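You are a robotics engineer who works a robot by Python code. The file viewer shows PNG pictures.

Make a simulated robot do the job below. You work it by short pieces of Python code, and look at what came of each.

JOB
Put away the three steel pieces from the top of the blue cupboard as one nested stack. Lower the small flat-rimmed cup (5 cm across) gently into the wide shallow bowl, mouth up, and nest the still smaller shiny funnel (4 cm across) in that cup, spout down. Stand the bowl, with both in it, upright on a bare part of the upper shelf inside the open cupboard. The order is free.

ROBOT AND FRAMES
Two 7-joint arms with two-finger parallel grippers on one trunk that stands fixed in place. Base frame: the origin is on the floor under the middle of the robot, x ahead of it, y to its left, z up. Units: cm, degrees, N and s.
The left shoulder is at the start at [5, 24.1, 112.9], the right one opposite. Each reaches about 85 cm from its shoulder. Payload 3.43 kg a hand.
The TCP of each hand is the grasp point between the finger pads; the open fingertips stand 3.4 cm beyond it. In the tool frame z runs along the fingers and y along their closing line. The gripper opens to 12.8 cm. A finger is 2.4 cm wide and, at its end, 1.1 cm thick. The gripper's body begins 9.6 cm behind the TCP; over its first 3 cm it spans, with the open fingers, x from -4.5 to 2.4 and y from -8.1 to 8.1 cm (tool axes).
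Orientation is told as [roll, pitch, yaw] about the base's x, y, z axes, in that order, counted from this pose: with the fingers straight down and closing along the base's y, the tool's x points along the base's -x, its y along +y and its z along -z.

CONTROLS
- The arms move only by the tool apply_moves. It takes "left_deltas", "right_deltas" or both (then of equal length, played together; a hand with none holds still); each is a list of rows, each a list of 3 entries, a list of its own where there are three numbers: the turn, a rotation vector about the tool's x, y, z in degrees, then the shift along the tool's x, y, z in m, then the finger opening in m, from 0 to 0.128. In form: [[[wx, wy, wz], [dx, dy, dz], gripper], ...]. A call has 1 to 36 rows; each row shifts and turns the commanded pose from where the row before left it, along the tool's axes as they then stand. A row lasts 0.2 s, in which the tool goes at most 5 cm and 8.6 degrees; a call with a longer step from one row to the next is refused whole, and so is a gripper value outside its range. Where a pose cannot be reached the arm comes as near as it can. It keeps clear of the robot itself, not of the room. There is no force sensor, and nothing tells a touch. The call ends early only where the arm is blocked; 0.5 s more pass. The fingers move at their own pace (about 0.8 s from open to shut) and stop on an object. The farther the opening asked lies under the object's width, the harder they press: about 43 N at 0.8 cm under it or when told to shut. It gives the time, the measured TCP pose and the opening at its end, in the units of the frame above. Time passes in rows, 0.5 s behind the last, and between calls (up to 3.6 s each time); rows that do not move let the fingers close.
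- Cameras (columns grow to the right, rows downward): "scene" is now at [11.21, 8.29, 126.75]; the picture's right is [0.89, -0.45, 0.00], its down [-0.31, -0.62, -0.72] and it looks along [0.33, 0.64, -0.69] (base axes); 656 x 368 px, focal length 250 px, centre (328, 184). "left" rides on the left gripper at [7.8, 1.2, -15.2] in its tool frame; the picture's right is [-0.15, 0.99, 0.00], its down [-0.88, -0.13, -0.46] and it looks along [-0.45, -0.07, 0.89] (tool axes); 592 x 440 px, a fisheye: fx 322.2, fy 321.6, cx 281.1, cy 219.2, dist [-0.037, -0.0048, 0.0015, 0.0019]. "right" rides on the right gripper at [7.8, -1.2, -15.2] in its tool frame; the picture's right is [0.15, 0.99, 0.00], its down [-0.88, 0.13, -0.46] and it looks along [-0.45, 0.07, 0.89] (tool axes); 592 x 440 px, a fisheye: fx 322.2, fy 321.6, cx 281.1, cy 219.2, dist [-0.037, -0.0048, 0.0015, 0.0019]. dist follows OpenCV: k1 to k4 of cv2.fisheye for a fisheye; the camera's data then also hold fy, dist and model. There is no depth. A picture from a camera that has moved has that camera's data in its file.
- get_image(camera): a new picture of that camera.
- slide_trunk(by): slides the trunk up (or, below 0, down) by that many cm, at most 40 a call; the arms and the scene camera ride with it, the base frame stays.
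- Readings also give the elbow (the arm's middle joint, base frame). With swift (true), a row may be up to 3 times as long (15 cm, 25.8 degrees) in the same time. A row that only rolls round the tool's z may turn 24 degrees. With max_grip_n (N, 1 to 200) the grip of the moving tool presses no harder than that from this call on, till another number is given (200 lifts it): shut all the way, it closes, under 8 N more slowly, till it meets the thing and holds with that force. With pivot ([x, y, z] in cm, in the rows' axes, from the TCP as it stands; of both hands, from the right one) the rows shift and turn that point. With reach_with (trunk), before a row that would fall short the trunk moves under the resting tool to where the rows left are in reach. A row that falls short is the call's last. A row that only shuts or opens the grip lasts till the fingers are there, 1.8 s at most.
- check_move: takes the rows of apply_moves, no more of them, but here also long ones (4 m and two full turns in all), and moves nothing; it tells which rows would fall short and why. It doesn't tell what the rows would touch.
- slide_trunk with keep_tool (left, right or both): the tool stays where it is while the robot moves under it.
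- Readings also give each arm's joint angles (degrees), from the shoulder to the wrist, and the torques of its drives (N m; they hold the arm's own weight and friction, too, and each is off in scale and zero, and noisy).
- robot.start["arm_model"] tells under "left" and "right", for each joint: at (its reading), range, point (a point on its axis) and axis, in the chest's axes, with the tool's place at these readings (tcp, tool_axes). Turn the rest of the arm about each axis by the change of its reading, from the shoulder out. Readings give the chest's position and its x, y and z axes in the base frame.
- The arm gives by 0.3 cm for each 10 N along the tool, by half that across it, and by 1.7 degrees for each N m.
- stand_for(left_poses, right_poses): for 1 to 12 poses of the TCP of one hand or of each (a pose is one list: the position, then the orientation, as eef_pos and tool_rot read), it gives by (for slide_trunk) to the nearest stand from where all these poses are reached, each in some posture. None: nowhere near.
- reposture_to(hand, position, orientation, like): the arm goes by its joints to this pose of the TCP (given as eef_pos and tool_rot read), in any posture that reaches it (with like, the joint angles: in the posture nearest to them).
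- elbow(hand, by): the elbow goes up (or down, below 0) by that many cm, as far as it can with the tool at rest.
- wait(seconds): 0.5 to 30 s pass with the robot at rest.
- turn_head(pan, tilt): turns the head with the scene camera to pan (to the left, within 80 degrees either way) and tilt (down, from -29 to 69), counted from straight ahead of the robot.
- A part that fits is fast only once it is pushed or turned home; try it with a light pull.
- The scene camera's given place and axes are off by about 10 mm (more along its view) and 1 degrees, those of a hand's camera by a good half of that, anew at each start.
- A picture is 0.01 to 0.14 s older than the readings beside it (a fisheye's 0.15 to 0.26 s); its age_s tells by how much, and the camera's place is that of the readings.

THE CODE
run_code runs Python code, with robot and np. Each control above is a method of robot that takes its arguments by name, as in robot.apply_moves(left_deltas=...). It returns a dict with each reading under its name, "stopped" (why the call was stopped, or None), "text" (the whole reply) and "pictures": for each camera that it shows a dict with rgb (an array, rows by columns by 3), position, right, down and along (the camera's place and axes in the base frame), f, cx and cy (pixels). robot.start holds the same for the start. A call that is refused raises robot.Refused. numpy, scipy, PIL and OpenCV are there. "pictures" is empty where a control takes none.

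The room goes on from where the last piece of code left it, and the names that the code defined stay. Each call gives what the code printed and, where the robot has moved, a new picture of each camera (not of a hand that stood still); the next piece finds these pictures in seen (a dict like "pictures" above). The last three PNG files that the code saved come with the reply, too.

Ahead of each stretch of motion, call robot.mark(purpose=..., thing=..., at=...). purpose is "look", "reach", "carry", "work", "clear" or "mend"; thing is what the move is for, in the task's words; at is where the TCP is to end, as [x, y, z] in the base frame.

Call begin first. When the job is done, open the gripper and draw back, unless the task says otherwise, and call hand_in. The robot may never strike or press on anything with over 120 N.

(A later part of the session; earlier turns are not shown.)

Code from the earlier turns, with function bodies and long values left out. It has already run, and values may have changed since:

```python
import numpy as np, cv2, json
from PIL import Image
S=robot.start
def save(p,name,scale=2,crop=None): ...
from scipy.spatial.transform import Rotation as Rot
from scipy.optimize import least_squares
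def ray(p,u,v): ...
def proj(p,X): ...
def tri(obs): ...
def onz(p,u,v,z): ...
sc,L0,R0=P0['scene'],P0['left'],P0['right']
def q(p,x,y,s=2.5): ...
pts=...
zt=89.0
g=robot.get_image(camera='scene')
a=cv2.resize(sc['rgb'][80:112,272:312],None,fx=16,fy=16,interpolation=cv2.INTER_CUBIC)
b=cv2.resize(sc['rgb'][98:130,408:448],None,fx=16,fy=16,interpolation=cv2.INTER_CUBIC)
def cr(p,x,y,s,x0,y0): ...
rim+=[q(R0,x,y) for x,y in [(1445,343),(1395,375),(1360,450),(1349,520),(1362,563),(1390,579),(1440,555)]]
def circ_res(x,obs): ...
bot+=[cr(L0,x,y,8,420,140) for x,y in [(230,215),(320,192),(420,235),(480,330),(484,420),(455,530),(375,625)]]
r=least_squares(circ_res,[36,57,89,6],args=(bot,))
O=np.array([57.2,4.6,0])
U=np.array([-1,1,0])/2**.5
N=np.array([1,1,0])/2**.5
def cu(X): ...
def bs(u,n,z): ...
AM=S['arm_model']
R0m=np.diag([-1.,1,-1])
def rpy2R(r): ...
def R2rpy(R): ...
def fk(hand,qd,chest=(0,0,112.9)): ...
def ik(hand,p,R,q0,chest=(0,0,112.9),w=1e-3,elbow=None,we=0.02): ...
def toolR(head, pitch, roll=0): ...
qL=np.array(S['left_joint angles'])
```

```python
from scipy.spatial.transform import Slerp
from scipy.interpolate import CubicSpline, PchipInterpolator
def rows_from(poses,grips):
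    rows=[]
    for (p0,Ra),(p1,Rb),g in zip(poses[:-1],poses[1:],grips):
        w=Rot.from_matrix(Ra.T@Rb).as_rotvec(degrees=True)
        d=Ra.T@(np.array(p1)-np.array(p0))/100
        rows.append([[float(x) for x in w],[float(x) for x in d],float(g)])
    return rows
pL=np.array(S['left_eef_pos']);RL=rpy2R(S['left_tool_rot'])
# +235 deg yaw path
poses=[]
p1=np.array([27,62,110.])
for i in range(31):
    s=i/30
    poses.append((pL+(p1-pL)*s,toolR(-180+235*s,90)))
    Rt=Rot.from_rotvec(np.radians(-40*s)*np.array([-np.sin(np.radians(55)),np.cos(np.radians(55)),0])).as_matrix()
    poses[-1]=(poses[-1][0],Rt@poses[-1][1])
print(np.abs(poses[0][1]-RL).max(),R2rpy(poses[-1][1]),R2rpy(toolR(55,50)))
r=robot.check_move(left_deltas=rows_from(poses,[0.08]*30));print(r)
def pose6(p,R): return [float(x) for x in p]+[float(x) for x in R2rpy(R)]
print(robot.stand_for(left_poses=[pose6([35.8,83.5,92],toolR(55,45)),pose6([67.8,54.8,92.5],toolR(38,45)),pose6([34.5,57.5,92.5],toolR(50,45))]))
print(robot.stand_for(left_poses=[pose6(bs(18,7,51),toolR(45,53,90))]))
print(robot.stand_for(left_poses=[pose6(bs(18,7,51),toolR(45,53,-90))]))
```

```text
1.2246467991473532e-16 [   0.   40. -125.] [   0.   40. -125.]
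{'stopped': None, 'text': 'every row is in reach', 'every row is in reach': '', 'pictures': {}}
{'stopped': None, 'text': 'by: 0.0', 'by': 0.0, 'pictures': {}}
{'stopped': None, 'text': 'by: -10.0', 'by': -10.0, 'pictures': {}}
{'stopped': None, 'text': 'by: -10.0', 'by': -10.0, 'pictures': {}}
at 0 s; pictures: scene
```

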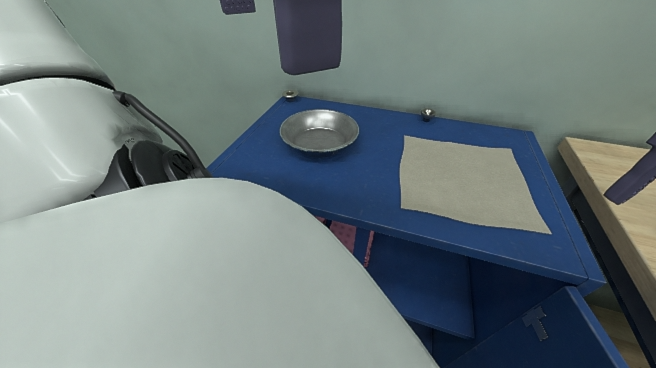

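```python
def jac(hand,qq,chest):
    x,R,P,A=fk(hand,qq,chest)
    return x,R,np.vstack([np.cross(A,x-P).T,A.T*30]),P
def track(hand,q0,poses,chests=None,sub=4):
    rg=np.array(AM[hand]['range'],float);qq=np.array(q0,float);out=[]
    for k,(p,R) in enumerate(poses):
        ch=(0,0,112.9) if chests is None else (0,0,chests[k])
        for it in range(30):
            x,Rr,J,P=jac(hand,qq,ch)
            e=np.concatenate([p-x,Rot.from_matrix(R@Rr.T).as_rotvec()*30])
            if np.linalg.norm(e)<0.02:break
            if np.linalg.norm(e)>1.5:e=e*1.5/np.linalg.norm(e)
            free=np.ones(7,bool)
            for rep in range(3):
                Jf=J*free
                dq=np.degrees(Jf.T@np.linalg.solve(Jf@Jf.T+0.5*np.eye(6),e))
                bad=((qq+dq<rg[:,0])|(qq+dq>rg[:,1]))&free
                if not bad.any():break
                free&=~bad
            qq=np.clip(qq+dq,rg[:,0],rg[:,1])
        out.append((qq.copy(),np.linalg.norm(e),P[3].copy(),P[5].copy()))
    return out
def lin(a,b,n):
    sl=Slerp([0,1],Rot.from_matrix([a[1],b[1]]))
    return [(np.array(a[0])+(np.array(b[0])-np.array(a[0]))*s,sl(s).as_matrix()) for s in np.linspace(0,1,n+1)[1:]]
o=track('left',qL,poses)
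for k in range(0,31,5): print(k,np.round(o[k][0]),round(o[k][1],2),o[k][2])
keys=[('hover',[27,62,110],toolR(55,50)),('cup',[35.8,83.5,92],toolR(55,48)),('up',[35,70,102],toolR(52,48)),('bowl',[34.5,57.5,93],toolR(48,48)),('up',[45,56,104],toolR(45,48)),('funnel',[67.8,54.8,92.5],toolR(38,45)),('up',[45,56,104],toolR(45,48)),('bowl',[34.5,57.5,94],toolR(48,45))]
q1=o[-1][0];q2=q1.copy();q2[4]+=180;q2[5]*=-1;q2[6]-=180
for qq in [q1,q2]:
    print('branch')
    for a,b in zip(keys[:-1],keys[1:]):
        oo=track('left',qq,lin(a[1:],b[1:],10));qq=oo[-1][0];print(b[0],np.round(qq),round(oo[-1][1],2),oo[-1][2])
print('shelf')
for hd in [45,20,0]:
  for roll in [90,-90]:
    for q0 in [[30,10,0,60,0,0,0],[30,10,0,60,-90,40,90],[30,10,0,60,90,-40,-90]]:
        c=bs(18,14,51);p=c-8.5*np.array([np.cos(np.radians(hd)),np.sin(np.radians(hd)),0])
        qq,e=ik('left',p,toolR(hd,53,roll),np.array(q0,float),chest=(0,0,103),w=1e-4)
        P=fk('left',qq,(0,0,103))[2];print(hd,roll,np.round(qq),round(e,2),cu(P[3]),cu(P[5]))
```

```text
0 [  22.  138.   38.  109.  -17.  115. -135.] 0.01 [ -2.52  44.   135.55]
5 [  33.  139.   21.  114.  -28.  112. -110.] 0.01 [ -6.27  43.91 134.03]
10 [ 41. 144.   4. 119. -38. 103. -85.] 0.01 [ -9.8   42.31 133.28]
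15 [ 44. 147. -10. 123. -49.  93. -55.] 0.01 [-11.67  41.31 132.69]
20 [ 46. 147. -22. 125. -61.  82. -20.] 0.01 [-12.27  41.64 131.86]
25 [ 46. 147. -34. 125. -73.  69.  18.] 0.01 [-12.06  41.95 131.77]
30 [ 43. 145. -45. 123. -86.  55.  59.] 0.01 [-10.76  42.87 132.  ]
branch
cup [  31.  104.  -56.   73. -100.   36.   43.] 0.0 [  2.91  54.59 118.54]
up [  35.  124.  -49.  107. -103.   47.   61.] 0.0 [ -3.05  50.66 126.89]
bowl [  35.  119.  -57.  131. -132.   54.   94.] 0.0 [ -1.9   52.06 124.58]
up [  26.   92.  -10.  114. -121.   87.   66.] 0.0 [  6.51  55.11 114.3 ]
funnel [  57.   43.  -32.   64. -157.   72.   41.] 0.0 [ 25.54  44.53 101.66]
up [  13.   86.    6.  114. -124.   91.   63.] 0.0 [  7.34  55.07 111.67]
bowl [ -22.   47.   45.  133. -150.   97.   44.] 0.0 [-1.26 47.62 93.57]
branch
cup [  31.  104.  -56.   73.   80.  -36. -137.] 0.0 [  2.91  54.59 118.55]
up [  35.  124.  -49.  107.   77.  -47. -119.] 0.0 [ -3.05  50.65 126.9 ]
bowl [ 35. 119. -57. 131.  48. -54. -86.] 0.0 [ -1.9   52.06 124.59]
up [  26.   92.  -10.  114.   59.  -87. -114.] 0.0 [  6.51  55.11 114.3 ]
funnel [  57.   43.  -32.   64.   23.  -72. -139.] 0.0 [ 25.54  44.53 101.66]
up [  13.   86.    6.  114.   56.  -92. -117.] 0.0 [  7.34  55.07 111.66]
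bowl [ -22.   47.   45.  133.   30.  -97. -136.] 0.0 [-1.26 47.62 93.57]
shelf
45 90 [  3. -23.   3.  82. 127.  60. -35.] 0.0 [ 39.64 -29.04  74.58] [18.   -8.7  69.85]
45 90 [  3. -23.   3.  82. -53. -60. 145.] 0.0 [ 39.64 -29.04  74.58] [18.   -8.7  69.85]
45 90 [  3. -23.   3.  82. 127.  60. -35.] 0.0 [ 39.64 -29.04  74.58] [18.   -8.7  69.85]
45 -90 [  7.  -2. -21.  82. -35. -75. -19.] 0.0 [ 45.42 -20.76  72.47] [18.   -8.7  69.85]
45 -90 [  32.   25.  -55.   80. -164.   81.  172.] 8.86 [47.48 -3.62 79.02] [18.03 -0.45 73.82]
45 -90 [ 10.   5. -31.  82. -27. -79. -11.] 0.0 [ 46.76 -16.96  72.8 ] [18.   -8.7  69.85]
20 90 [ -6. -23.  14.  96. -25. -48.  97.] 0.0 [ 43.06 -31.99  74.22] [27.59 -6.57 69.85]
20 90 [ -6. -23.  14.  96. -25. -48.  97.] 0.0 [ 43.06 -31.99  74.22] [27.59 -6.57 69.85]
20 90 [ -6. -23.  14.  96. 155.  48. -83.] 0.0 [ 43.06 -31.99  74.22] [27.59 -6.57 69.85]
20 -90 [  0.  20. -30.  96. -13. -64. -32.] 0.0 [ 56.25 -14.91  73.55] [27.6  -6.58 69.85]
20 -90 [  33.   41.  -71.   95. -164.   66.  172.] 4.63 [54.49  0.13 82.74] [26.32 -2.38 72.53]
20 -90 [ -7.  -2.  -6.  96. -21. -57. -59.] 0.0 [ 50.91 -25.45  72.02] [27.6  -6.58 69.85]
0 90 [ -2. -23.  29.  99.   3. -55.  52.] 0.0 [ 42.36 -30.65  74.04] [34.05 -2.05 69.85]
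0 90 [-10.   9.  -2.  99.   6. -52.  94.] 0.0 [ 56.3  -22.11  72.46] [34.05 -2.05 69.85]
0 90 [  75.   41. -147.   98.  164.   45.   51.] 3.12 [48.3   6.8  94.98] [37.09 -1.3  68.28]
0 -90 [  4.  41. -40.  99.   5. -48. -39.] 0.0 [62.25 -7.28 78.89] [34.05 -2.05 69.85]
0 -90 [  -5.   30.  -19.   98. -164.   49.  113.] 2.36 [ 61.6  -12.93  75.75] [35.14  0.31 70.4 ]
0 -90 [-10.   9.  -2.  99.   6. -52. -86.] 0.0 [ 56.29 -22.13  72.45] [34.05 -2.05 69.85]
at 0 s; pictures: none, as the robot has not moved
```

```python
# where is the chest front? rays of its outline in the left picture
for x,y in [(0,527),(150,485),(270,440),(335,370),(470,300),(60,340),(0,465),(0,213)]:
    p,u,v=q(L0,x,y);print((x,y),[onz(p,u,v,z)[:2] for z in (120,112,100)])
for x,y in [(590,65),(820,95)]:
    p,u,v=q(R0,x,y);print('wheel',onz(p,u,v,4))
def hv(h): return np.array([np.cos(np.radians(h)),np.sin(np.radians(h)),0])
def bowlpose(u,n,z,h): return (bs(u,n,z)-8.6*hv(h),toolR(h,52,-90))
for cz in [112.9,122.5]:
    print('chest',cz)
    K=[(53.4,20.6,92.7,65),(52,19.5,97,60),(30,8,97,5),(14,-12.5,96,-45),(14,-12.5,80,-42),(15,-6,68,-20),(17,3,57,10),(18,14,51,25)]
    qq,e=ik('left',*bowlpose(*K[0]),np.array([-20,60,20,130,30,-80,-20.]),chest=(0,0,cz),elbow=np.array([-3,53,cz-8]),w=1e-4)
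    print(np.round(qq),e,fk('left',qq,(0,0,cz))[2][3])
    for a,b in zip(K[:-1],K[1:]):
        ps=[bowlpose(*(np.array(a)+(np.array(b)-np.array(a))*s)) for s in np.linspace(0,1,9)[1:]]
        oo=track('left',qq,ps,[cz]*8);qq=oo[-1][0];print(b,np.round(qq),round(max(x[1] for x in oo),2),'elbow',cu(oo[-1][2]),'wrist',oo[-1][3])
for cz in [112.9,122.5]:
  for p1,R1 in [([27,62,108],toolR(55,55)),([29,68,105],toolR(55,50))]:
    qq,e=ik('left',np.array(p1,float),R1,np.array([0,70,0,110,60,-60,-120.]),chest=(0,0,cz),elbow=np.array([0,54,cz-8]),w=1e-4)
    print(cz,np.round(qq),round(e,2),fk('left',qq,(0,0,cz))[2][3])
    for s in np.linspace(0,1,7):
        x,R,P,A=fk('left',qL+(qq-qL)*s,(0,0,cz));print('   ',x,R[:,2],P[3])
```

```text
(0, 527) [array([14.19, -4.35]), array([ 16.23, -15.97]), array([ 19.29, -33.39])]
(150, 485) [array([14.26,  6.3 ]), array([16.33, -1.35]), array([ 19.42, -12.82])]
(270, 440) [array([13.78, 12.24]), array([15.67,  6.8 ]), array([18.49, -1.36])]
(335, 370) [array([12.13, 15.3 ]), array([13.39, 11.  ]), array([15.29,  4.55])]
(470, 300) [array([11.04, 19.98]), array([11.9 , 17.42]), array([13.2 , 13.58])]
(60, 340) [array([8.06, 3.88]), array([ 7.81, -4.66]), array([  7.44, -17.49])]
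(0, 465) [array([11.64, -2.54]), array([ 12.73, -13.48]), array([ 14.37, -29.89])]
(0, 213) [array([2.27, 1.88]), array([-0.13, -7.41]), array([ -3.73, -21.35])]
wheel [ 14.05 -18.15   4.  ]
wheel [13.89 17.6   4.  ]
chest 112.9
[ -37.   71.   40.  144.   43. -110.    5.] 0.022311117208087938 [  0.93  53.87 104.97]
(52, 19.5, 97, 60) [ -45.   77.   58.  144.   56. -111.    2.] 1.38 elbow [ 74.5   -3.67 108.29] wrist [ 24.09  35.92 116.08]
(30, 8, 97, 5) [-48.  89.  64. 144.  77. -81. -32.] 1.5 elbow [ 71.64  -0.15 113.  ] wrist [ 25.36  32.41 118.41]
(14, -12.5, 96, -45) [-58. 119.  65. 144.  81. -50. -49.] 1.5 elbow [ 58.97   5.76 120.85] wrist [ 27.35  21.74 115.92]
(14, -12.5, 80, -42) [-66. 147.  21. 144.  -4. -44.  24.] 1.5 elbow [ 44.71   6.01 121.91] wrist [22.89 22.14 99.1 ]
(15, -6, 68, -20) [-66. 147.  12. 137.  -6. -41.  43.] 1.5 elbow [ 44.96   6.1  121.77] wrist [25.08 25.55 96.22]
(17, 3, 57, 10) [-66. 147.  11. 128.  10. -38.  57.] 1.5 elbow [ 44.99   6.11 121.76] wrist [28.96 27.37 94.83]
(18, 14, 51, 25) [-66. 147.   9. 118.  19. -32.  61.] 1.5 elbow [ 45.06   6.13 121.73] wrist [33.52 30.52 93.73]
chest 122.5
[-40.  69.  20. 139.  26. -97.  12.] 0.002040893063934412 [ -0.21  53.35 113.39]
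(52, 19.5, 97, 60) [ -44.   69.   32.  144.   33. -100.    6.] 0.68 elbow [ 75.5   -6.34 114.18] wrist [ 23.36  35.46 115.52]
(30, 8, 97, 5) [-66.  87.  45. 144.  42. -61. -22.] 1.5 elbow [ 72.22  -0.74 121.23] wrist [ 24.56  32.69 114.86]
(14, -12.5, 96, -45) [-66. 127.  39. 144.  34. -37. -20.] 1.5 elbow [ 54.33   7.   129.21] wrist [ 25.88  22.21 113.85]
(14, -12.5, 80, -42) [-66. 141.  12. 138. -17. -33.  28.] 1.5 elbow [ 47.8    6.72 130.68] wrist [ 24.44  26.49 105.92]
(15, -6, 68, -20) [-66. 141.   7. 132. -14. -32.  44.] 1.5 elbow [ 47.96   6.75 130.6 ] wrist [ 26.06  29.34 104.04]
(17, 3, 57, 10) [-66. 141.   7. 126.   3. -31.  56.] 1.5 elbow [ 47.97   6.75 130.6 ] wrist [ 28.75  30.98 103.17]
(18, 14, 51, 25) [-66. 141.   6. 117.  13. -27.  61.] 1.5 elbow [ 48.     6.76 130.59] wrist [ 32.43  33.71 102.43]
112.9 [ -44.   68.   90.  121.   63. -115. -134.] 0.0 [ -1.77  53.63 105.99]
    [ 16.47  25.66 126.39] [-0. -0. -1.] [ -2.26  44.18 135.48]
    [ 21.83  11.94 131.35] [ 0.08 -0.72 -0.69] [  2.78  48.38 132.17]
    [ 26.85  10.02 145.89] [ 0.19 -0.98  0.06] [  6.22  51.68 127.16]
    [ 36.37  23.96 155.05] [ 0.53 -0.59  0.61] [  7.55  53.95 121.17]
    [ 44.75  44.53 147.44] [0.87 0.07 0.48] [  6.53  55.07 115.06]
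    [ 42.46  59.11 126.9 ] [ 0.84  0.5  -0.19] [  3.27  54.97 109.73]
    [ 27.  62. 108.] [ 0.33  0.47 -0.82] [ -1.77  53.63 105.99]
112.9 [ -38.   64.   79.  114.   52. -103. -143.] 0.0 [ -2.06  52.76 103.17]
    [ 16.47  25.66 126.39] [-0. -0. -1.] [ -2.26  44.18 135.48]
    [ 22.57  13.44 131.33] [ 0.11 -0.71 -0.7 ] [  2.52  48.66 131.78]
    [ 28.29  12.34 145.3 ] [ 0.22 -0.97  0.03] [  5.8   52.08 126.4 ]
    [ 37.38  26.87 154.49] [ 0.53 -0.59  0.61] [  7.06  54.28 120.02]
    [ 45.1   48.76 147.52] [0.83 0.1  0.54] [  6.05  55.16 113.46]
    [ 43.17  64.95 126.55] [ 0.81  0.57 -0.09] [  2.87  54.65 107.58]
    [ 29.  68. 105.] [ 0.37  0.53 -0.77] [ -2.06  52.76 103.17]
122.5 [ -46.   56.   76.  127.   54. -102. -133.] 0.0 [ -6.08  50.81 111.11]
    [ 16.47  25.66 135.99] [-0. -0. -1.] [ -2.26  44.18 145.08]
    [ 22.31  13.53 139.31] [ 0.06 -0.71 -0.7 ] [  3.08  49.1  140.86]
    [ 28.5   11.82 151.29] [ 0.18 -0.98  0.01] [  6.44  52.68 134.62]
    [ 38.9   24.78 158.21] [ 0.54 -0.64  0.55] [  7.14  54.72 127.36]
    [ 47.23  44.59 149.27] [0.9  0.01 0.44] [  5.    55.1  120.27]
    [ 43.97  59.25 127.83] [ 0.86  0.47 -0.2 ] [  0.33  53.78 114.54]
    [ 27.  62. 108.] [ 0.33  0.47 -0.82] [ -6.08  50.81 111.11]
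122.5 [ -51.   55.   72.  118.   48.  -84. -136.] 0.0 [ -7.21  50.67 111.98]
    [ 16.47  25.66 135.99] [-0. -0. -1.] [ -2.26  44.18 145.08]
    [ 22.9   14.73 139.01] [ 0.04 -0.69 -0.72] [  3.41  49.13 140.85]
    [ 30.17  13.37 149.78] [ 0.17 -0.98 -0.05] [  6.86  52.72 134.47]
    [ 41.31  26.1  155.93] [ 0.53 -0.69  0.49] [  7.4   54.74 127.09]
    [ 49.89  46.55 147.14] [ 0.9  -0.04  0.44] [  4.84  55.08 120.07]
    [ 46.49  63.2  125.8 ] [ 0.87  0.47 -0.15] [ -0.35  53.7  114.7 ]
    [ 29.  68. 105.] [ 0.37  0.53 -0.77] [ -7.21  50.67 111.98]
at 0 s; pictures: none, as the robot has not moved
```

```python
for j4 in [2,60,100,120,130,144]:
    qq=qL.copy();qq[3]=j4;P=fk('left',qq)[2];print(j4,np.linalg.norm(P[5]-P[1]))
def chk(ps,g=0.05,hand='left'):
    try:
        r=robot.check_move(**{hand+'_deltas':rows_from(ps,[g]*(len(ps)-1))});return r['text']
    except robot.Refused as e: return 'REFUSED '+str(e)
A=[poses[0],poses[10],poses[20],poses[30]]
top=[(np.array(k[1],float),k[2]) for k in keys[1:]]
print('A top',chk(A+top))
print('A direct',chk([poses[0],poses[30]]+top))
B=[(p,R@Rot.from_euler('z',180,degrees=True).as_matrix()) for p,R in [poses[30]]+top]
print('B top',chk([poses[0]]+B))
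P2=[(53.4,20.6,97,85),(53.4,20.6,92.7,85),(50,20,96,80),(25,15,96,55),(14,-12,95,45),(14,-12,80,45),(17,-3,62,45),(18,14,51,35)]
P1=[(53.4,20.6,97,85),(53.4,20.6,92.7,85),(50,20,96,80),(30,15,96,20),(20,0,95,-30),(12,-11.5,95,-58),(12,-11.5,82,-50),(15,-6,68,-20),(17,3,57,10),(18,14,51,25)]
for nm,Pp in [('P1',P1),('P2',P2)]:
    for roll in (-90,90):
        ps=[(bs(u,n,z)-8.6*hv(h),toolR(h,52,roll)) for u,n,z,h in Pp]
        print(nm,roll,'A',chk(A+ps));print(nm,roll,'B',chk([poses[0],B[0]]+ps))
```

```text
2 61.06741380661227
60 54.83409642359948
100 42.282956575217746
120 33.9756067695206
130 29.418706830805057
144 22.673093567267294
A top every row is in reach
A direct left hand would fall short: row 1, 2, 3, 4, 5, 6, 7, 8 (row 1: joint 6, 7 at its end (1 is at the shoulder); short by 33.0 cm and 103.0 degrees; another posture of the arm reaches the last pose; with reach_with the robot looks for a place from which the rows are in reach)
B top every row is in reach
P1 -90 A left hand would fall short: row 4, 5, 6, 7, 8, 9, 10, 11, 12, 13 (row 4: joint 6, 7 at its end (1 is at the shoulder); short by 5.6 cm and 33.0 degrees; another posture of the arm reaches the last pose; with reach_with the robot looks for a place from which the rows are in reach)
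P1 -90 B left hand would fall short: row 5, 6, 7, 8, 9, 10, 11 (row 5: joint 4 at its end (1 is at the shoulder); short by 6.1 cm and 29.0 degrees; another posture of the arm reaches the last pose; with reach_with the robot looks for a place from which the rows are in reach)
P1 90 A left hand would fall short: row 7, 8, 9, 10, 11, 12, 13 (row 7: joint 4 at its end (1 is at the shoulder); short by 6.1 cm and 29.0 degrees; another posture of the arm reaches the last pose; with reach_with the robot looks for a place from which the rows are in reach)
P1 90 B left hand would fall short: row 5, 6, 7, 8, 9, 10, 11 (row 5: joint 4 at its end (1 is at the shoulder); short by 6.1 cm and 29.0 degrees; another posture of the arm reaches the last pose; with reach_with the robot looks for a place from which the rows are in reach)
P2 -90 A left hand would fall short: row 4, 5, 6, 7, 8, 9, 10, 11 (row 4: joint 6, 7 at its end (1 is at the shoulder); short by 5.6 cm and 33.0 degrees; another posture of the arm reaches the last pose; with reach_with the robot looks for a place from which the rows are in reach)
P2 -90 B left hand would fall short: row 5, 6, 7, 8, 9 (row 5: the arm would meet the other arm; short by 1.0 cm and 1.0 degrees; another posture of the arm reaches the last pose; with reach_with the robot looks for a place from which the rows are in reach)
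P2 90 A left hand would fall short: row 7, 8, 9, 10, 11 (row 7: the arm would meet the other arm; short by 1.0 cm and 1.0 degrees; another posture of the arm reaches the last pose; with reach_with the robot looks for a place from which the rows are in reach)
P2 90 B left hand would fall short: row 5, 6, 7, 8, 9 (row 5: the arm would meet the other arm; short by 1.0 cm and 1.0 degrees; another posture of the arm reaches the last pose; with reach_with the robot looks for a place from which the rows are in reach)
at 0 s; pictures: scene
```

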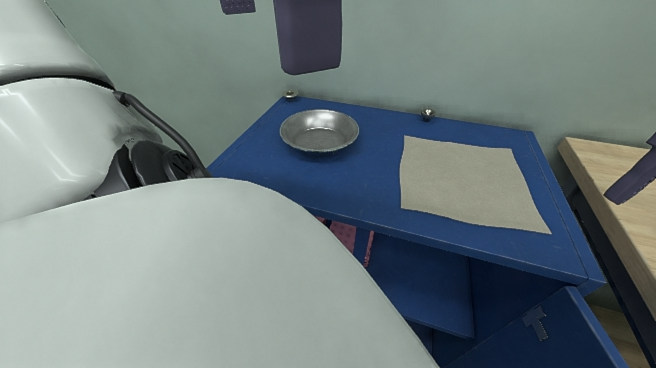

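```python
def mk(hand):
    x,R,P,A=fk(hand,np.zeros(7),(0,0,0));return dict(x=x,R=R,P=P,A=A)
Z={h:mk(h) for h in ('left','right')}
print(Z['left'])
def rv(a,d): return Rot.from_rotvec(np.asarray(a)*np.radians(d)).as_matrix()
def dec(Rm,a1,a2,a3):
    # Rm = rot(a1,t1) rot(a2,t2) rot(a3,t3)
    v=Rm@a3;c=np.cross(a2,a3);Aa=a1@a3;Bb=a1@c;C=a1@v
    r=np.hypot(Aa,Bb);ph=np.arctan2(Bb,Aa);d=np.arccos(np.clip(C/r,-1,1));out=[]
    for t2 in (ph+d,ph-d):
        w=np.cos(t2)*a3+np.sin(t2)*c
        wp=w-a1*(a1@w);vp=v-a1*(a1@v)
        t1=np.arctan2(a1@np.cross(wp,vp),wp@vp)
        R3=(rv(a1,np.degrees(t1))@rv(a2,np.degrees(t2))).T@Rm
        t3=np.arctan2(a3@np.cross(a2,R3@a2),a2@R3@a2)
        out.append((np.degrees([t1,t2,t3])+180)%360-180)
    return out
_j4=np.linspace(12,150,277);z=Z['left']
_w=np.array([z['P'][3]+rv(z['A'][3],j)@(z['P'][5]-z['P'][3])-z['P'][1] for j in _j4]);_d=np.linalg.norm(_w,axis=1)
RG=np.array(AM['left']['range'],float)
def aik(p,R,phi,cz):
    # phi: elbow swivel, 0 = down, 90 = outward (left of the shoulder-wrist line), 180 = up
    z=Z['left'];Sh=z['P'][1]+[0,0,cz];Rt=R@z['R'].T
    W=p+Rt@(z['P'][5]-z['x']);d=np.linalg.norm(W-Sh)
    if d>_d[0] or d<_d[-1]: return []
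    j4=np.interp(-d,-_d,_j4);R4=rv(z['A'][3],j4)
    w0=z['P'][3]+R4@(z['P'][5]-z['P'][3])-z['P'][1];e0=z['P'][3]-z['P'][1]
    a0=w0/np.linalg.norm(w0);b0=e0-a0*(a0@e0);b0/=np.linalg.norm(b0)
    a=(W-Sh)/d;dn=np.array([0,0,-1.]);dn=dn-a*(a@dn);dn/=np.linalg.norm(dn);lf=np.cross(a,dn)
    b=np.cos(np.radians(phi))*dn+np.sin(np.radians(phi))*lf
    Rs=np.stack([a,b,np.cross(a,b)],1)@np.stack([a0,b0,np.cross(a0,b0)],1).T
    out=[]
    for s in dec(Rs,*z['A'][:3]):
        for w in dec((Rs@R4).T@Rt,*z['A'][4:]):
            qq=np.concatenate([s,[j4],w]);out.append((qq,min((qq-RG[:,0]).min(),(RG[:,1]-qq).min()),Sh+Rs@e0,W))
    return out
def scan(p,R,cz,step=15,mm=0):
    for phi in range(0,360,step):
        for qq,m,E,W in aik(p,R,phi,cz):
            if m>mm: print('   phi',phi,np.round(qq).astype(int),'m',round(m),'E',np.round(E),np.round(cu(E))[:2])
for k in [(53.4,20.6,92.7,75),(14,-12,95,45),(14,-12,80,45),(18,14,51,40)]:
    p,R=bowlpose(*k);print(k,'wrist',p-23.6*R[:,2]);scan(p,R,122.5 if k[2]>60 else 110,20)
```

```text
{'x': array([  5.  ,  24.09, -84.61]), 'R': array([[-1., -0.,  0.],
       [-0.,  1., -0.],
       [-0., -0., -1.]]), 'P': array([[  5.  ,  17.67,   0.  ],
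       [  5.  ,  24.11,   0.  ],
       [  5.  ,  24.1 ,  -9.31],
       [  7.  ,  24.11, -31.  ],
       [  5.  ,  24.1 , -40.6 ],
       [  5.  ,  24.1 , -61.01],
       [  5.  ,  24.1 , -66.51]]), 'A': array([[ 0., -1.,  0.],
       [ 1.,  0., -0.],
       [ 0.,  0.,  1.],
       [ 0., -1.,  0.],
       [ 0.,  0.,  1.],
       [ 0., -1.,  0.],
       [-0.,  0.,  1.]])}
(53.4, 20.6, 92.7, 75) wrist [ 28.02  34.58 111.3 ]
   phi 0 [  1   0  24 134 150 106 125] m 9 E [ 7. 25. 92.] [ 50. -21.]
   phi 0 [   1    0   24  134  -30 -106  -55] m 9 E [ 7. 25. 92.] [ 50. -21.]
   phi 20 [ -5  17  17 134 164 113 143] m 0 E [ 4. 34. 93.] [ 58. -17.]
   phi 20 [  -5   17   17  134  -16 -114  -37] m 1 E [ 4. 34. 93.] [ 58. -17.]
   phi 60 [ -13   53    4  134   16 -114    4] m 1 E [  3.  49. 104.] [70. -7.]
   phi 80 [ -13   71   -4  134 -151  106 -158] m 9 E [  5.  53. 112.] [72. -3.]
   phi 80 [ -13   71   -4  134   29 -106   22] m 9 E [  5.  53. 112.] [72. -3.]
   phi 100 [  56   87  -82  134 -140   96 -142] m 10 E [  8.  55. 121.] [70.  1.]
   phi 100 [ 56  87 -82 134  40 -96  38] m 10 E [  8.  55. 121.] [70.  1.]
   phi 120 [ -39  108    5  134 -133   83 -129] m 10 E [ 13.  54. 129.] [66.  3.]
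   phi 120 [-39 108   5 134  47 -83  51] m 10 E [ 13.  54. 129.] [66.  3.]
   phi 140 [ -38  126   -4  134 -129   69 -116] m 10 E [ 18.  49. 136.] [59.  4.]
   phi 140 [-38 126  -4 134  51 -69  64] m 10 E [ 18.  49. 136.] [59.  4.]
   phi 160 [ -42  144  -10  134 -128   54 -103] m 3 E [ 23.  43. 140.] [51.  3.]
   phi 160 [-42 144 -10 134  52 -54  77] m 3 E [ 23.  43. 140.] [51.  3.]
   phi 220 [119 -15 146 134   0 -21 163] m 1 E [ 32.  17. 136.] [27. -9.]
   phi 340 [ 10 -15  34 134 140  95 109] m 8 E [12. 17. 93.] [ 41. -23.]
   phi 340 [ 10 -15  34 134 -40 -95 -71] m 8 E [12. 17. 93.] [ 41. -23.]
(14, -12, 95, 45) wrist [ 22.46 -10.34 113.6 ]
   phi 100 [  90  -12 -106  107 -105  111 -106] m 4 E [ 35.  16. 122.] [24. -8.]
   phi 100 [  90  -12 -106  107   75 -111   74] m 4 E [ 35.  16. 122.] [24. -8.]
   phi 120 [ 105  -18 -115  107  -93   95 -103] m 5 E [ 33.  13. 129.] [ 23. -11.]
   phi 120 [ 105  -18 -115  107   87  -95   77] m 5 E [ 33.  13. 129.] [ 23. -11.]
(14, -12, 80, 45) wrist [ 22.46 -10.34  98.6 ]
   phi 0 [   6  -12  -62   92  -39 -113    5] m 2 E [ 9. 16. 93.] [ 42. -26.]
   phi 80 [  61  -10 -113   92 -136  110 -115] m 5 E [ 31.  17. 107.] [ 27. -10.]
   phi 80 [  61  -10 -113   92   44 -110   65] m 5 E [ 31.  17. 107.] [ 27. -10.]
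   phi 100 [  74  -16 -124   92 -119   99 -106] m 7 E [ 33.  14. 113.] [ 24. -11.]
   phi 100 [  74  -16 -124   92   61  -99   74] m 7 E [ 33.  14. 113.] [ 24. -11.]
   phi 340 [  -6  -20  -52   92  -56 -102   -5] m 3 E [ 3. 12. 94.] [ 44. -33.]
(18, 14, 51, 40) wrist [36.65 12.36 69.6 ]
   phi 0 [  6  -2 -20  69 142  60 166] m 6 E [10. 22. 79.] [ 46. -21.]
   phi 0 [  6  -2 -20  69 -38 -60 -14] m 21 E [10. 22. 79.] [ 46. -21.]
   phi 20 [ 11   8 -37  69 -27 -66  -4] m 31 E [13. 27. 80.] [ 47. -16.]
   phi 40 [ 19  15 -55  69 -14 -70   8] m 38 E [16. 31. 82.] [ 47. -11.]
   phi 60 [ 30  20 -75  69  -2 -72  20] m 43 E [20. 33. 84.] [46. -6.]
   phi 80 [ 42  21 -96  69  11 -71  32] m 44 E [25. 33. 88.] [43. -3.]
   phi 100 [  53   18 -117   69 -157   68 -136] m 7 E [28. 32. 91.] [40. -1.]
   phi 100 [  53   18 -117   69   23  -68   44] m 30 E [28. 32. 91.] [40. -1.]
   phi 120 [  62   11 -135   69 -145   62 -125] m 12 E [31. 29. 94.] [35. -1.]
   phi 120 [  62   11 -135   69   35  -62   55] m 12 E [31. 29. 94.] [35. -1.]
   phi 340 [  3 -13  -4  69 131  52 156] m 10 E [ 9. 17. 80.] [ 43. -25.]
   phi 340 [  3 -13  -4  69 -49 -52 -24] m 10 E [ 9. 17. 80.] [ 43. -25.]
at 0 s; pictures: none, as the robot has not moved
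```

```python
def jpath(q0,q1,cz,n=21):
    X=[fk('left',q0+(q1-q0)*s,(0,0,cz)) for s in np.linspace(0,1,n)]
    T=np.array([x[0] for x in X]);a,b=T[0],T[-1];d=(b-a)/np.linalg.norm(b-a)
    t=np.clip((T-a)@d,0,np.linalg.norm(b-a));dev=np.linalg.norm(T-a-t[:,None]*d,axis=1).max()
    return dev,np.linalg.norm(np.diff(T,axis=0),axis=1).sum(),T,X
cz=122.5
for p1,R1 in [([28,66,108],toolR(55,55)),([30,73,103],toolR(55,50)),([30,73,103],toolR(55,40))]:
    print(p1)
    for phi in range(40,200,20):
        for qq,m,E,W in aik(np.array(p1,float),R1,phi,cz):
            if m>0 and qq[5]<0:
                dev,ln,T,X=jpath(qL,qq,cz);print('  ',phi,np.round(qq).astype(int),np.round(E),round(dev),round(ln),T[:,2].min().round())
print('B-side poses')
for p1,R1 in [([24,50,116],toolR(55,75,180)),([26,58,112],toolR(55,65,180)),([28,64,110],toolR(55,60,180))]:
    o=track('left',qL,lin((pL+[0,0,9.6],RL),(np.array(p1,float),R1),12),[cz]*12);qa=o[-1][0];print(p1,np.round(qa),o[-1][1].round(2),o[-1][2])
    for phi in range(60,160,20):
        for qq,m,E,W in aik(np.array([31,75,101.]),toolR(55,48),phi,cz):
            if m>0 and qq[5]<0:
                dev,ln,T,X=jpath(qa,qq,cz);print('  ',phi,np.round(qq).astype(int),np.round(E),round(dev),round(ln),T[:,2].min().round())
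```

```text
[28, 66, 108]
   40 [ 159  127 -115  118   42 -109 -148] [ -0.  50. 106.] 41 127 108.0
   40 [ -21   53   65  118   42 -109 -148] [ -0.  50. 106.] 39 132 108.0
   60 [ 131  122 -102  118   55  -96 -137] [ -6.  52. 113.] 37 118 108.0
   60 [ -49   58   78  118   55  -96 -137] [ -6.  52. 113.] 38 128 108.0
   80 [  98  121  -85  118   65  -81 -128] [ -9.  52. 121.] 35 112 108.0
   100 [  67  124  -69  118   72  -65 -121] [ -9.  51. 129.] 33 108 108.0
   120 [  42  132  -60  118   80  -48 -116] [ -7.  48. 137.] 32 104 108.0
   140 [  22  141  -57  118   87  -30 -113] [ -3.  45. 144.] 31 100 108.0
   180 [ 169   22  118  118 -119   -6  112] [ 11.  37. 150.] 57 174 97.0
[30, 73, 103]
   40 [ 161  131 -120  106   35  -91 -157] [ -0.  49. 104.] 42 134 103.0
   40 [ -19   49   60  106   35  -91 -157] [ -0.  49. 104.] 41 137 103.0
   60 [ 138  124 -115  106   46  -80 -144] [ -5.  51. 110.] 39 124 103.0
   60 [ -42   56   65  106   46  -80 -144] [ -5.  51. 110.] 40 133 103.0
   80 [ 109  119 -102  106   54  -68 -134] [ -7.  52. 118.] 36 116 103.0
   100 [  76  118  -85  106   61  -54 -124] [ -7.  52. 126.] 34 111 103.0
   120 [  44  121  -70  106   67  -39 -114] [ -5.  52. 133.] 32 107 103.0
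   140 [  19  128  -62  106   68  -24 -102] [  0.  50. 139.] 31 103 103.0
   160 [ -1 136 -59 106  55 -10 -76] [  7.  47. 143.] 29 95 103.0
   180 [-19 144 -60 106 -51  -9  43] [ 14.  44. 145.] 21 78 103.0
   180 [161  36 120 106 -51  -9  43] [ 14.  44. 145.] 59 181 90.0
[30, 73, 103]
   40 [ 157  138 -120  112   29  -80 -156] [ -3.  46. 102.] 40 128 103.0
   40 [ -23   42   60  112   29  -80 -156] [ -3.  46. 102.] 38 129 103.0
   60 [ 137  130 -117  112   36  -71 -141] [ -7.  49. 108.] 36 116 103.0
   60 [ -43   50   63  112   36  -71 -141] [ -7.  49. 108.] 37 125 103.0
   80 [ 112  124 -108  112   41  -61 -127] [ -9.  51. 116.] 33 108 103.0
   100 [  82  121  -94  112   43  -49 -111] [ -9.  52. 124.] 30 102 103.0
   120 [ 50 122 -79 112  40 -38 -93] [ -6.  51. 132.] 29 97 103.0
   140 [ 22 127 -67 112  30 -28 -68] [ -1.  50. 139.] 28 92 103.0
   160 [  0 134 -61 112   6 -23 -30] [  6.  48. 143.] 26 87 103.0
   180 [-19 142 -60 112 -22 -25  12] [ 14.  44. 144.] 25 85 102.0
   180 [161  38 120 112 -22 -25  12] [ 14.  44. 144.] 60 184 88.0
B-side poses
[24, 50, 116] [  66.  120.  -38.  127.  -76.  100. -111.] 0.01 [ -7.46  51.59 129.9 ]
   60 [ 141  124 -120  101   42  -74 -146] [ -4.  51. 109.] 30 96 101.0
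   60 [ -39   56   60  101   42  -74 -146] [ -4.  51. 109.] 41 127 101.0
   80 [ 114  118 -109  101   51  -63 -134] [ -6.  52. 117.] 28 90 101.0
   80 [ -66   62   71  101   51  -63 -134] [ -6.  52. 117.] 39 120 101.0
   100 [  80  115  -92  101   57  -50 -123] [ -6.  53. 124.] 26 85 101.0
   120 [  46  117  -74  101   61  -37 -111] [ -3.  53. 132.] 24 79 101.0
   140 [ 17 123 -62 101  60 -23 -96] [  1.  51. 137.] 22 72 101.0
[26, 58, 112] [  71.  123.  -56.  125.  -93.   85. -120.] 0.0 [ -9.41  50.92 128.74]
   60 [ 141  124 -120  101   42  -74 -146] [ -4.  51. 109.] 27 85 101.0
   60 [ -39   56   60  101   42  -74 -146] [ -4.  51. 109.] 45 124 101.0
   80 [ 114  118 -109  101   51  -63 -134] [ -6.  52. 117.] 25 79 101.0
   80 [ -66   62   71  101   51  -63 -134] [ -6.  52. 117.] 42 115 101.0
   100 [  80  115  -92  101   57  -50 -123] [ -6.  53. 124.] 23 74 101.0
   120 [  46  117  -74  101   61  -37 -111] [ -3.  53. 132.] 21 68 101.0
   140 [ 17 123 -62 101  60 -23 -96] [  1.  51. 137.] 19 60 101.0
[28, 64, 110] [  71.  122.  -64.  117. -101.   76. -124.] 0.0 [ -8.61  51.47 128.1 ]
   60 [ 141  124 -120  101   42  -74 -146] [ -4.  51. 109.] 24 79 101.0
   60 [ -39   56   60  101   42  -74 -146] [ -4.  51. 109.] 46 118 101.0
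   80 [ 114  118 -109  101   51  -63 -134] [ -6.  52. 117.] 23 72 101.0
   80 [ -66   62   71  101   51  -63 -134] [ -6.  52. 117.] 43 110 101.0
   100 [  80  115  -92  101   57  -50 -123] [ -6.  53. 124.] 21 67 101.0
   120 [  46  117  -74  101   61  -37 -111] [ -3.  53. 132.] 20 60 101.0
   140 [ 17 123 -62 101  60 -23 -96] [  1.  51. 137.] 17 52 101.0
at 0 s; pictures: none, as the robot has not moved
```

```python
cz=122.5
print('S3: B orientation, rows to cup and bowl')
for pit in (55,):
    ks=[(pL+[0,0,9.6],RL),(np.array([28,66,108.]),toolR(55,60,180)),(np.array([35.8,83.5,92.5]),toolR(55,pit,180)),(np.array([35,72,100.]),toolR(52,pit,180)),(np.array([34,57,92.5]),toolR(48,pit,180)),(np.array([34,57,103.]),toolR(40,45,180))]
    qq=qL
    for a,b in zip(ks[:-1],ks[1:]):
        o=track('left',qq,lin(a,b,12),[cz]*12);qq=o[-1][0];print(np.round(qq),o[-1][1].round(2),o[-1][2])
qb=qq
for p1,R1 in [([58,47,103],toolR(38,45)),([58,47,103],toolR(30,40))]:
    for phi in range(40,200,20):
        for q2,m,E,W in aik(np.array(p1,float),R1,phi,cz):
            if m>0 and q2[5]<0:
                dev,ln,T,X=jpath(qb,q2,cz);print('  ',phi,np.round(q2).astype(int),np.round(E),round(dev),round(ln),T[:,2].min().round(),'nmax',max(cu(t)[1] for t in T).round())
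print('S1')
for p1,R1 in [([30,73,103],toolR(55,45)),([29,70,104],toolR(55,45)),([31,75,102],toolR(60,45))]:
    for phi in range(150,200,10):
        for q2,m,E,W in aik(np.array(p1,float),R1,phi,cz):
            if m>0 and q2[5]<0 and q2[1]>90:
                dev,ln,T,X=jpath(qL,q2,cz);print('  ',phi,np.round(q2).astype(int),np.round(E),round(dev),round(ln),T[:,2].min().round(),'nmax',max(cu(t)[1] for t in T).round())
```

```text
S3: B orientation, rows to cup and bowl
[  72.  121.  -69.  114. -103.   72. -127.] 0.0 [ -8.46  51.63 127.7 ]
[  67.   92.  -92.   61.  -97.   38. -146.] 0.0 [  5.67  55.17 122.16]
[  70.  108.  -82.   98. -114.   54. -126.] 0.0 [ -1.95  54.26 125.28]
[  67.  106.  -94.  124. -139.   57.  -92.] 0.0 [ -1.04  54.49 124.94]
[  70.  119.  -84.  134. -136.   56. -105.] 0.01 [ -7.3   52.27 127.12]
   40 [  35   41  -12  101   14  -95 -135] [ 20.  44. 104.] 35 103 103.0 nmax 36.0
   60 [  43   55  -31  101   27  -89 -121] [ 19.  49. 110.] 28 88 103.0 nmax 36.0
   80 [  65   65  -64  101   38  -81 -107] [ 19.  51. 117.] 21 74 102.0 nmax 35.0
   100 [ 102   66 -111  101   48  -70  -95] [ 19.  52. 125.] 16 63 101.0 nmax 33.0
   120 [-53 124  34 101  55 -58 -85] [ 21.  49. 132.] 17 57 103.0 nmax 34.0
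   120 [ 127   56 -146  101   55  -58  -85] [ 21.  49. 132.] 19 63 99.0 nmax 31.0
   140 [-43 138  14 101  61 -45 -74] [ 22.  45. 138.] 13 48 102.0 nmax 33.0
   40 [  27   42   -6  106   15  -86 -141] [ 17.  45. 103.] 34 100 103.0 nmax 34.0
   60 [  33   57  -24  106   25  -80 -126] [ 16.  50. 109.] 28 85 103.0 nmax 34.0
   80 [  56   69  -56  106   34  -72 -112] [ 16.  52. 116.] 21 71 102.0 nmax 34.0
   100 [ 102   71 -112  106   40  -63  -98] [ 17.  53. 124.] 17 60 101.0 nmax 32.0
   120 [-50 120  29 106  44 -52 -83] [ 19.  50. 132.] 15 52 103.0 nmax 32.0
   140 [-41 135  10 106  45 -40 -68] [ 21.  46. 138.] 11 43 102.0 nmax 32.0
S1
   150 [ 10 131 -62 109  39 -19 -68] [  3.  49. 142.] 28 93 103.0 nmax 31.0
   160 [ -1 135 -60 109  21 -15 -43] [  6.  47. 143.] 27 89 103.0 nmax 30.0
   170 [-10 139 -60 109  -6 -14 -10] [ 10.  46. 144.] 25 84 103.0 nmax 29.0
   180 [-19 143 -60 109 -29 -17  20] [ 14.  44. 145.] 24 82 102.0 nmax 29.0
   150 [ 12 135 -62 117  36 -22 -64] [  2.  47. 143.] 27 89 104.0 nmax 29.0
   160 [  2 139 -61 117  20 -18 -41] [  5.  46. 145.] 26 85 104.0 nmax 27.0
   170 [ -8 144 -61 117  -3 -17 -12] [  9.  44. 146.] 24 81 104.0 nmax 26.0
   150 [  5 128 -57 104  46 -23 -70] [  5.  50. 140.] 30 99 102.0 nmax 34.0
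   160 [ -5 132 -55 104  35 -17 -52] [  8.  48. 142.] 29 96 102.0 nmax 33.0
   170 [-15 137 -55 104  15 -14 -25] [ 12.  47. 143.] 28 91 102.0 nmax 32.0
   180 [-23 141 -56 104 -12 -14   9] [ 15.  45. 143.] 26 87 101.0 nmax 31.0
   190 [-31 145 -57 104 -33 -17  37] [ 19.  43. 143.] 24 85 100.0 nmax 31.0
at 0 s; pictures: none, as the robot has not moved
```

```python
LOG=[];PICS=[('start',c,S['pictures'][c]) for c in ('scene','left','right')]
cur=dict(S)
def upd(r,tag=''):
    global cur
    cur=dict(r);LOG.append((tag,{k:v for k,v in r.items() if k!='pictures'}))
    print(tag,'stopped:',r['stopped']);print(r['text'])
def snap(tag,cams=('scene','left')):
    out={}
    for c in cams:
        p=robot.get_image(camera=c)['pictures'][c];p=dict(p);p['tcp']=here() if c=='left' else None;PICS.append((tag,c,p));out[c]=p
    return out
def here(hand='left'): return np.array(cur[hand+'_eef_pos'],float),rpy2R(cur[hand+'_tool_rot'])
robot.mark(purpose='reach',thing='small flat-rimmed cup',at=[35.8,83.5,93])
upd(robot.slide_trunk(by=9.5),'trunk up')
P1=snap('up',('scene','left','right'))
save(P1['scene'],'a.png',2.5)
```

```text
trunk up stopped: None
t: 1.7
left_eef_pos: [16.56, 25.68, 135.76]
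left_tool_rot: [0.0, 0.0, 0.0]
left_width: 12.78
left_joint angles: [21.7, 137.3, 38.4, 108.8, -17.0, 115.0, -134.0]
left_joint torques: [0.11, 6.71, 2.18, -3.78, 0.15, 0.17, -0.06]
left_elbow: [-2.29, 44.18, 144.97]
right_eef_pos: [37.12, 3.12, 126.19]
right_tool_rot: [-0.1, 0.0, 0.1]
right_width: 12.79
right_joint angles: [115.5, 2.2, -69.2, 76.9, -67.7, 115.1, -95.5]
right_joint torques: [9.47, 1.64, 5.24, -2.12, 0.02, 0.09, -0.05]
right_elbow: [32.84, -23.25, 136.26]
trunk travel left (down, up): [-39.5, 0.6]
chest position: [0.02, -0.03, 122.32]
chest axes: [[1.0, 0.0, -0.0002], [0.0, 1.0, -0.0001], [0.0002, 0.0001, 1.0]]
head pan, tilt: [63.1, 44.0]
at 2 s; pictures: scene, right, left, a.png
```

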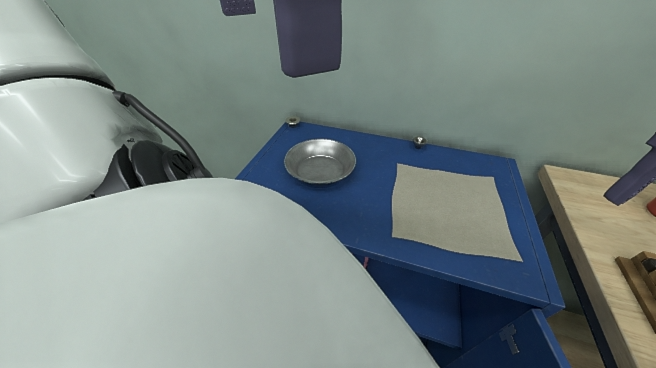

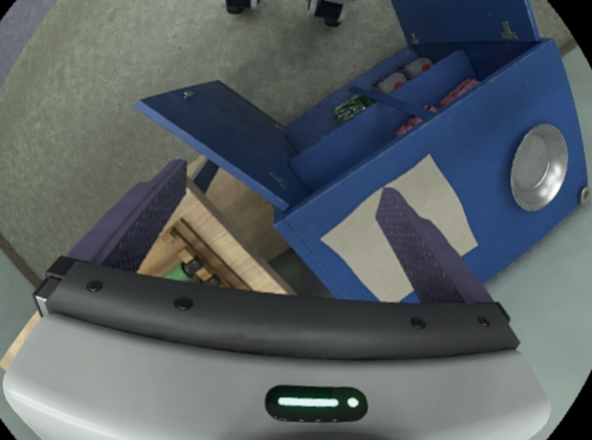

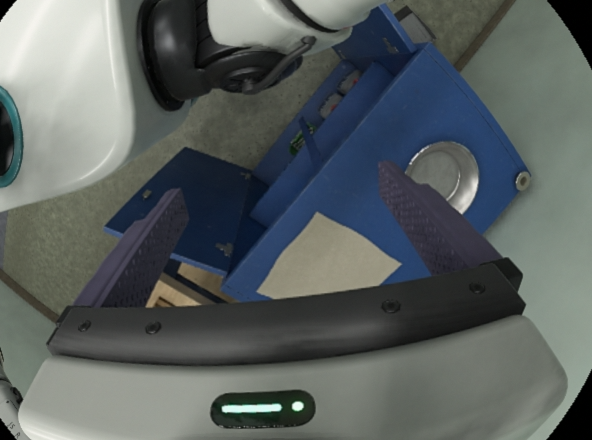

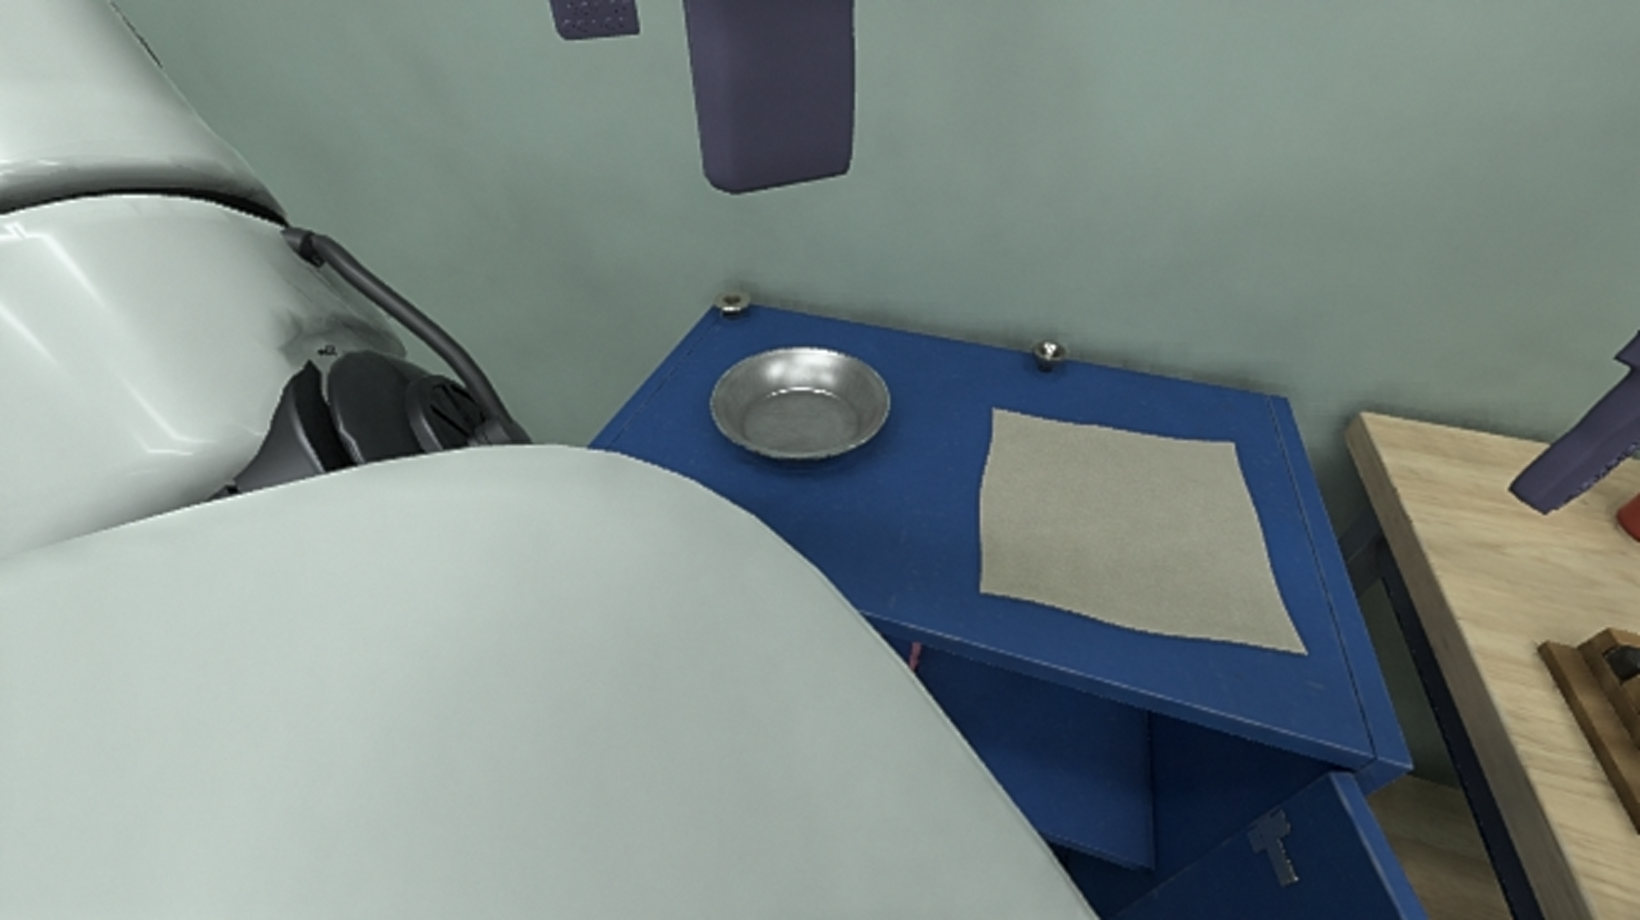

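```python
from scipy.spatial.transform import RotationSpline
def sample(fn,vmax=4.0,wmax=7.0,ease=0.3,nmin=2,n=None):
    # fn: s in 0..1 -> (p,R). Rows with soft start and end.
    ss=np.linspace(0,1,241);X=[fn(s) for s in ss]
    c=[0]
    for a,b in zip(X[:-1],X[1:]):
        c.append(c[-1]+max(np.linalg.norm(b[0]-a[0])/vmax,np.degrees(Rot.from_matrix(a[1].T@b[1]).magnitude())/wmax,1e-9))
    c=np.array(c)
    if n is None: n=max(nmin,int(np.ceil(c[-1]/(1-ease*0.75))))
    t=(np.arange(n)+.5)/n
    v=np.minimum(1,np.minimum(t,1-t)/ease*0.75+0.25) if ease>0 else np.ones(n)
    u=np.cumsum(v)/v.sum()*c[-1]
    return [fn(float(np.interp(x,c,ss))) for x in u]
def through(ks):
    P=np.array([k[0] for k in ks],float);Rs=Rot.from_matrix([k[1] for k in ks])
    d=np.maximum(np.linalg.norm(np.diff(P,axis=0),axis=1),(Rs[:-1].inv()*Rs[1:]).magnitude()*20)+1e-6
    t=np.concatenate([[0],np.cumsum(d)]);t/=t[-1]
    cs=PchipInterpolator(t,P) if len(ks)>2 else (lambda s:P[0]+(P[1]-P[0])*s)
    rvv=(Rs*Rs[0].inv()).as_rotvec()
    cr_=PchipInterpolator(t,rvv) if len(ks)>2 else (lambda s:rvv[1]*s)
    return lambda s:(np.array(cs(s)),(Rot.from_rotvec(cr_(s))*Rs[0]).as_matrix())
def plan(ks,**kw):
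    h=here();return [h]+sample(through([h]+[(np.array(p,float),R) for p,R in ks]),**kw)
def run(ps,g,tag='',**kw):
    n=len(ps)-1
    gs=[g]*n if np.isscalar(g) else list(g)
    rows=rows_from(ps,gs)
    r=robot.apply_moves(left_deltas=rows,**kw);upd(r,tag)
    h=here();print('aim',ps[-1][0],'err',h[0]-ps[-1][0],np.degrees(Rot.from_matrix(h[1]@ps[-1][1].T).as_rotvec()))
    return r
ps=plan([([28,66,108],toolR(55,60,180))])
print(len(ps),chk(ps))
CZ=122.32
o=track('left',cur['left_joint angles'],ps,[CZ]*len(ps));print(np.round(o[-1][0]),o[-1][2])
B=[(np.array(p,float),R) for p,R in [([28,66,108],toolR(55,60,180)),([35.8,83.5,92.5],toolR(55,60,180)),([35,72,100],toolR(52,58,180)),([34,57,92.5],toolR(48,55,180))]]
print(chk([here()]+B))
P1k=[(53.4,20.6,97,75),(53.4,20.6,92.7,75),(50,20,95,65),(35,16,95,25),(20,4,95,-20),(11,-11.5,94.5,-50),(13,-11.5,83,-48),(16,-8,70,-28),(17,2,57,5),(18,14,51,25)]
for roll in (-90,90):
    print(roll,chk([here(),B[0]]+[(bs(u,n,z)-8.6*hv(h),toolR(h,52,roll)) for u,n,z,h in P1k]))
```

```text
18 every row is in reach
[  72.  121.  -69.  114. -103.   72. -127.] [ -8.45  51.63 127.52]
every row is in reach
-90 left hand would fall short: row 5, 6, 7, 8, 9, 10, 11 (row 5: joint 4 at its end (1 is at the shoulder); short by 6.6 cm and 27.0 degrees; another posture of the arm reaches the last pose; with reach_with the robot looks for a place from which the rows are in reach)
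90 left hand would fall short: row 5, 6, 7, 8, 9, 10, 11 (row 5: joint 4 at its end (1 is at the shoulder); short by 6.6 cm and 27.0 degrees; another posture of the arm reaches the last pose; with reach_with the robot looks for a place from which the rows are in reach)
at 2 s; pictures: scene
```

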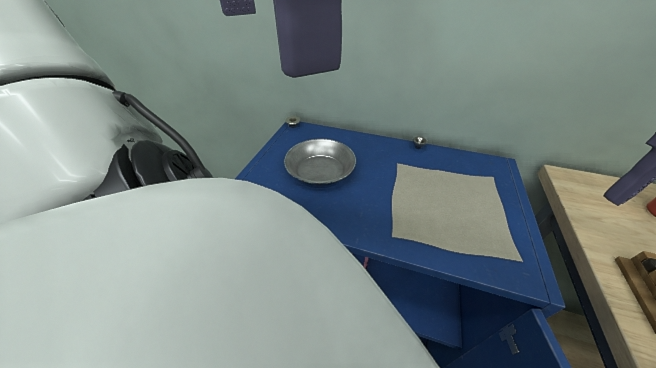

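```python
ps=plan([([28.5,68,106],toolR(55,60,180))])
n=len(ps)-1
robot.mark(purpose='reach',thing='small flat-rimmed cup',at=[35.8,83.5,93])
r=run(ps,np.linspace(0.128,0.08,n),'to cup 1')
P2=snap('cup1')
save(P2['left'],'a.png',2.5)
```

```text
to cup 1 stopped: None
t: 5.7
left_eef_pos: [28.65, 68.0, 106.05]
left_tool_rot: [0.0, -30.1, 55.0]
left_width: 7.98
left_joint angles: [58.5, 122.0, -66.6, 110.0, -100.1, 60.9, -126.6]
left_joint torques: [0.41, 10.04, 6.78, -0.88, -0.55, -0.5, -0.01]
left_elbow: [-7.37, 51.38, 130.61]
right_eef_pos: [37.12, 3.14, 126.22]
right_tool_rot: [-0.1, 0.0, 0.1]
right_width: 12.79
right_joint angles: [115.7, 2.1, -69.2, 76.7, -67.7, 115.2, -95.6]
right_joint torques: [9.24, 1.66, 4.88, -2.25, -0.05, 0.02, -0.03]
right_elbow: [32.84, -23.25, 136.26]
left joints allow a turn about the tool's z of: [40.0, -300.0]
trunk travel left (down, up): [-39.5, 0.6]
chest position: [0.1, 0.03, 122.45]
chest axes: [[1.0, 0.0, -0.0002], [0.0, 1.0, -0.0001], [0.0002, 0.0001, 1.0]]
head pan, tilt: [63.1, 44.0]
aim [ 28.5  68.  106. ] err [0.15 0.   0.05] [ 0.08 -0.06 -0.  ]
at 6 s; pictures: scene, left, a.png
```

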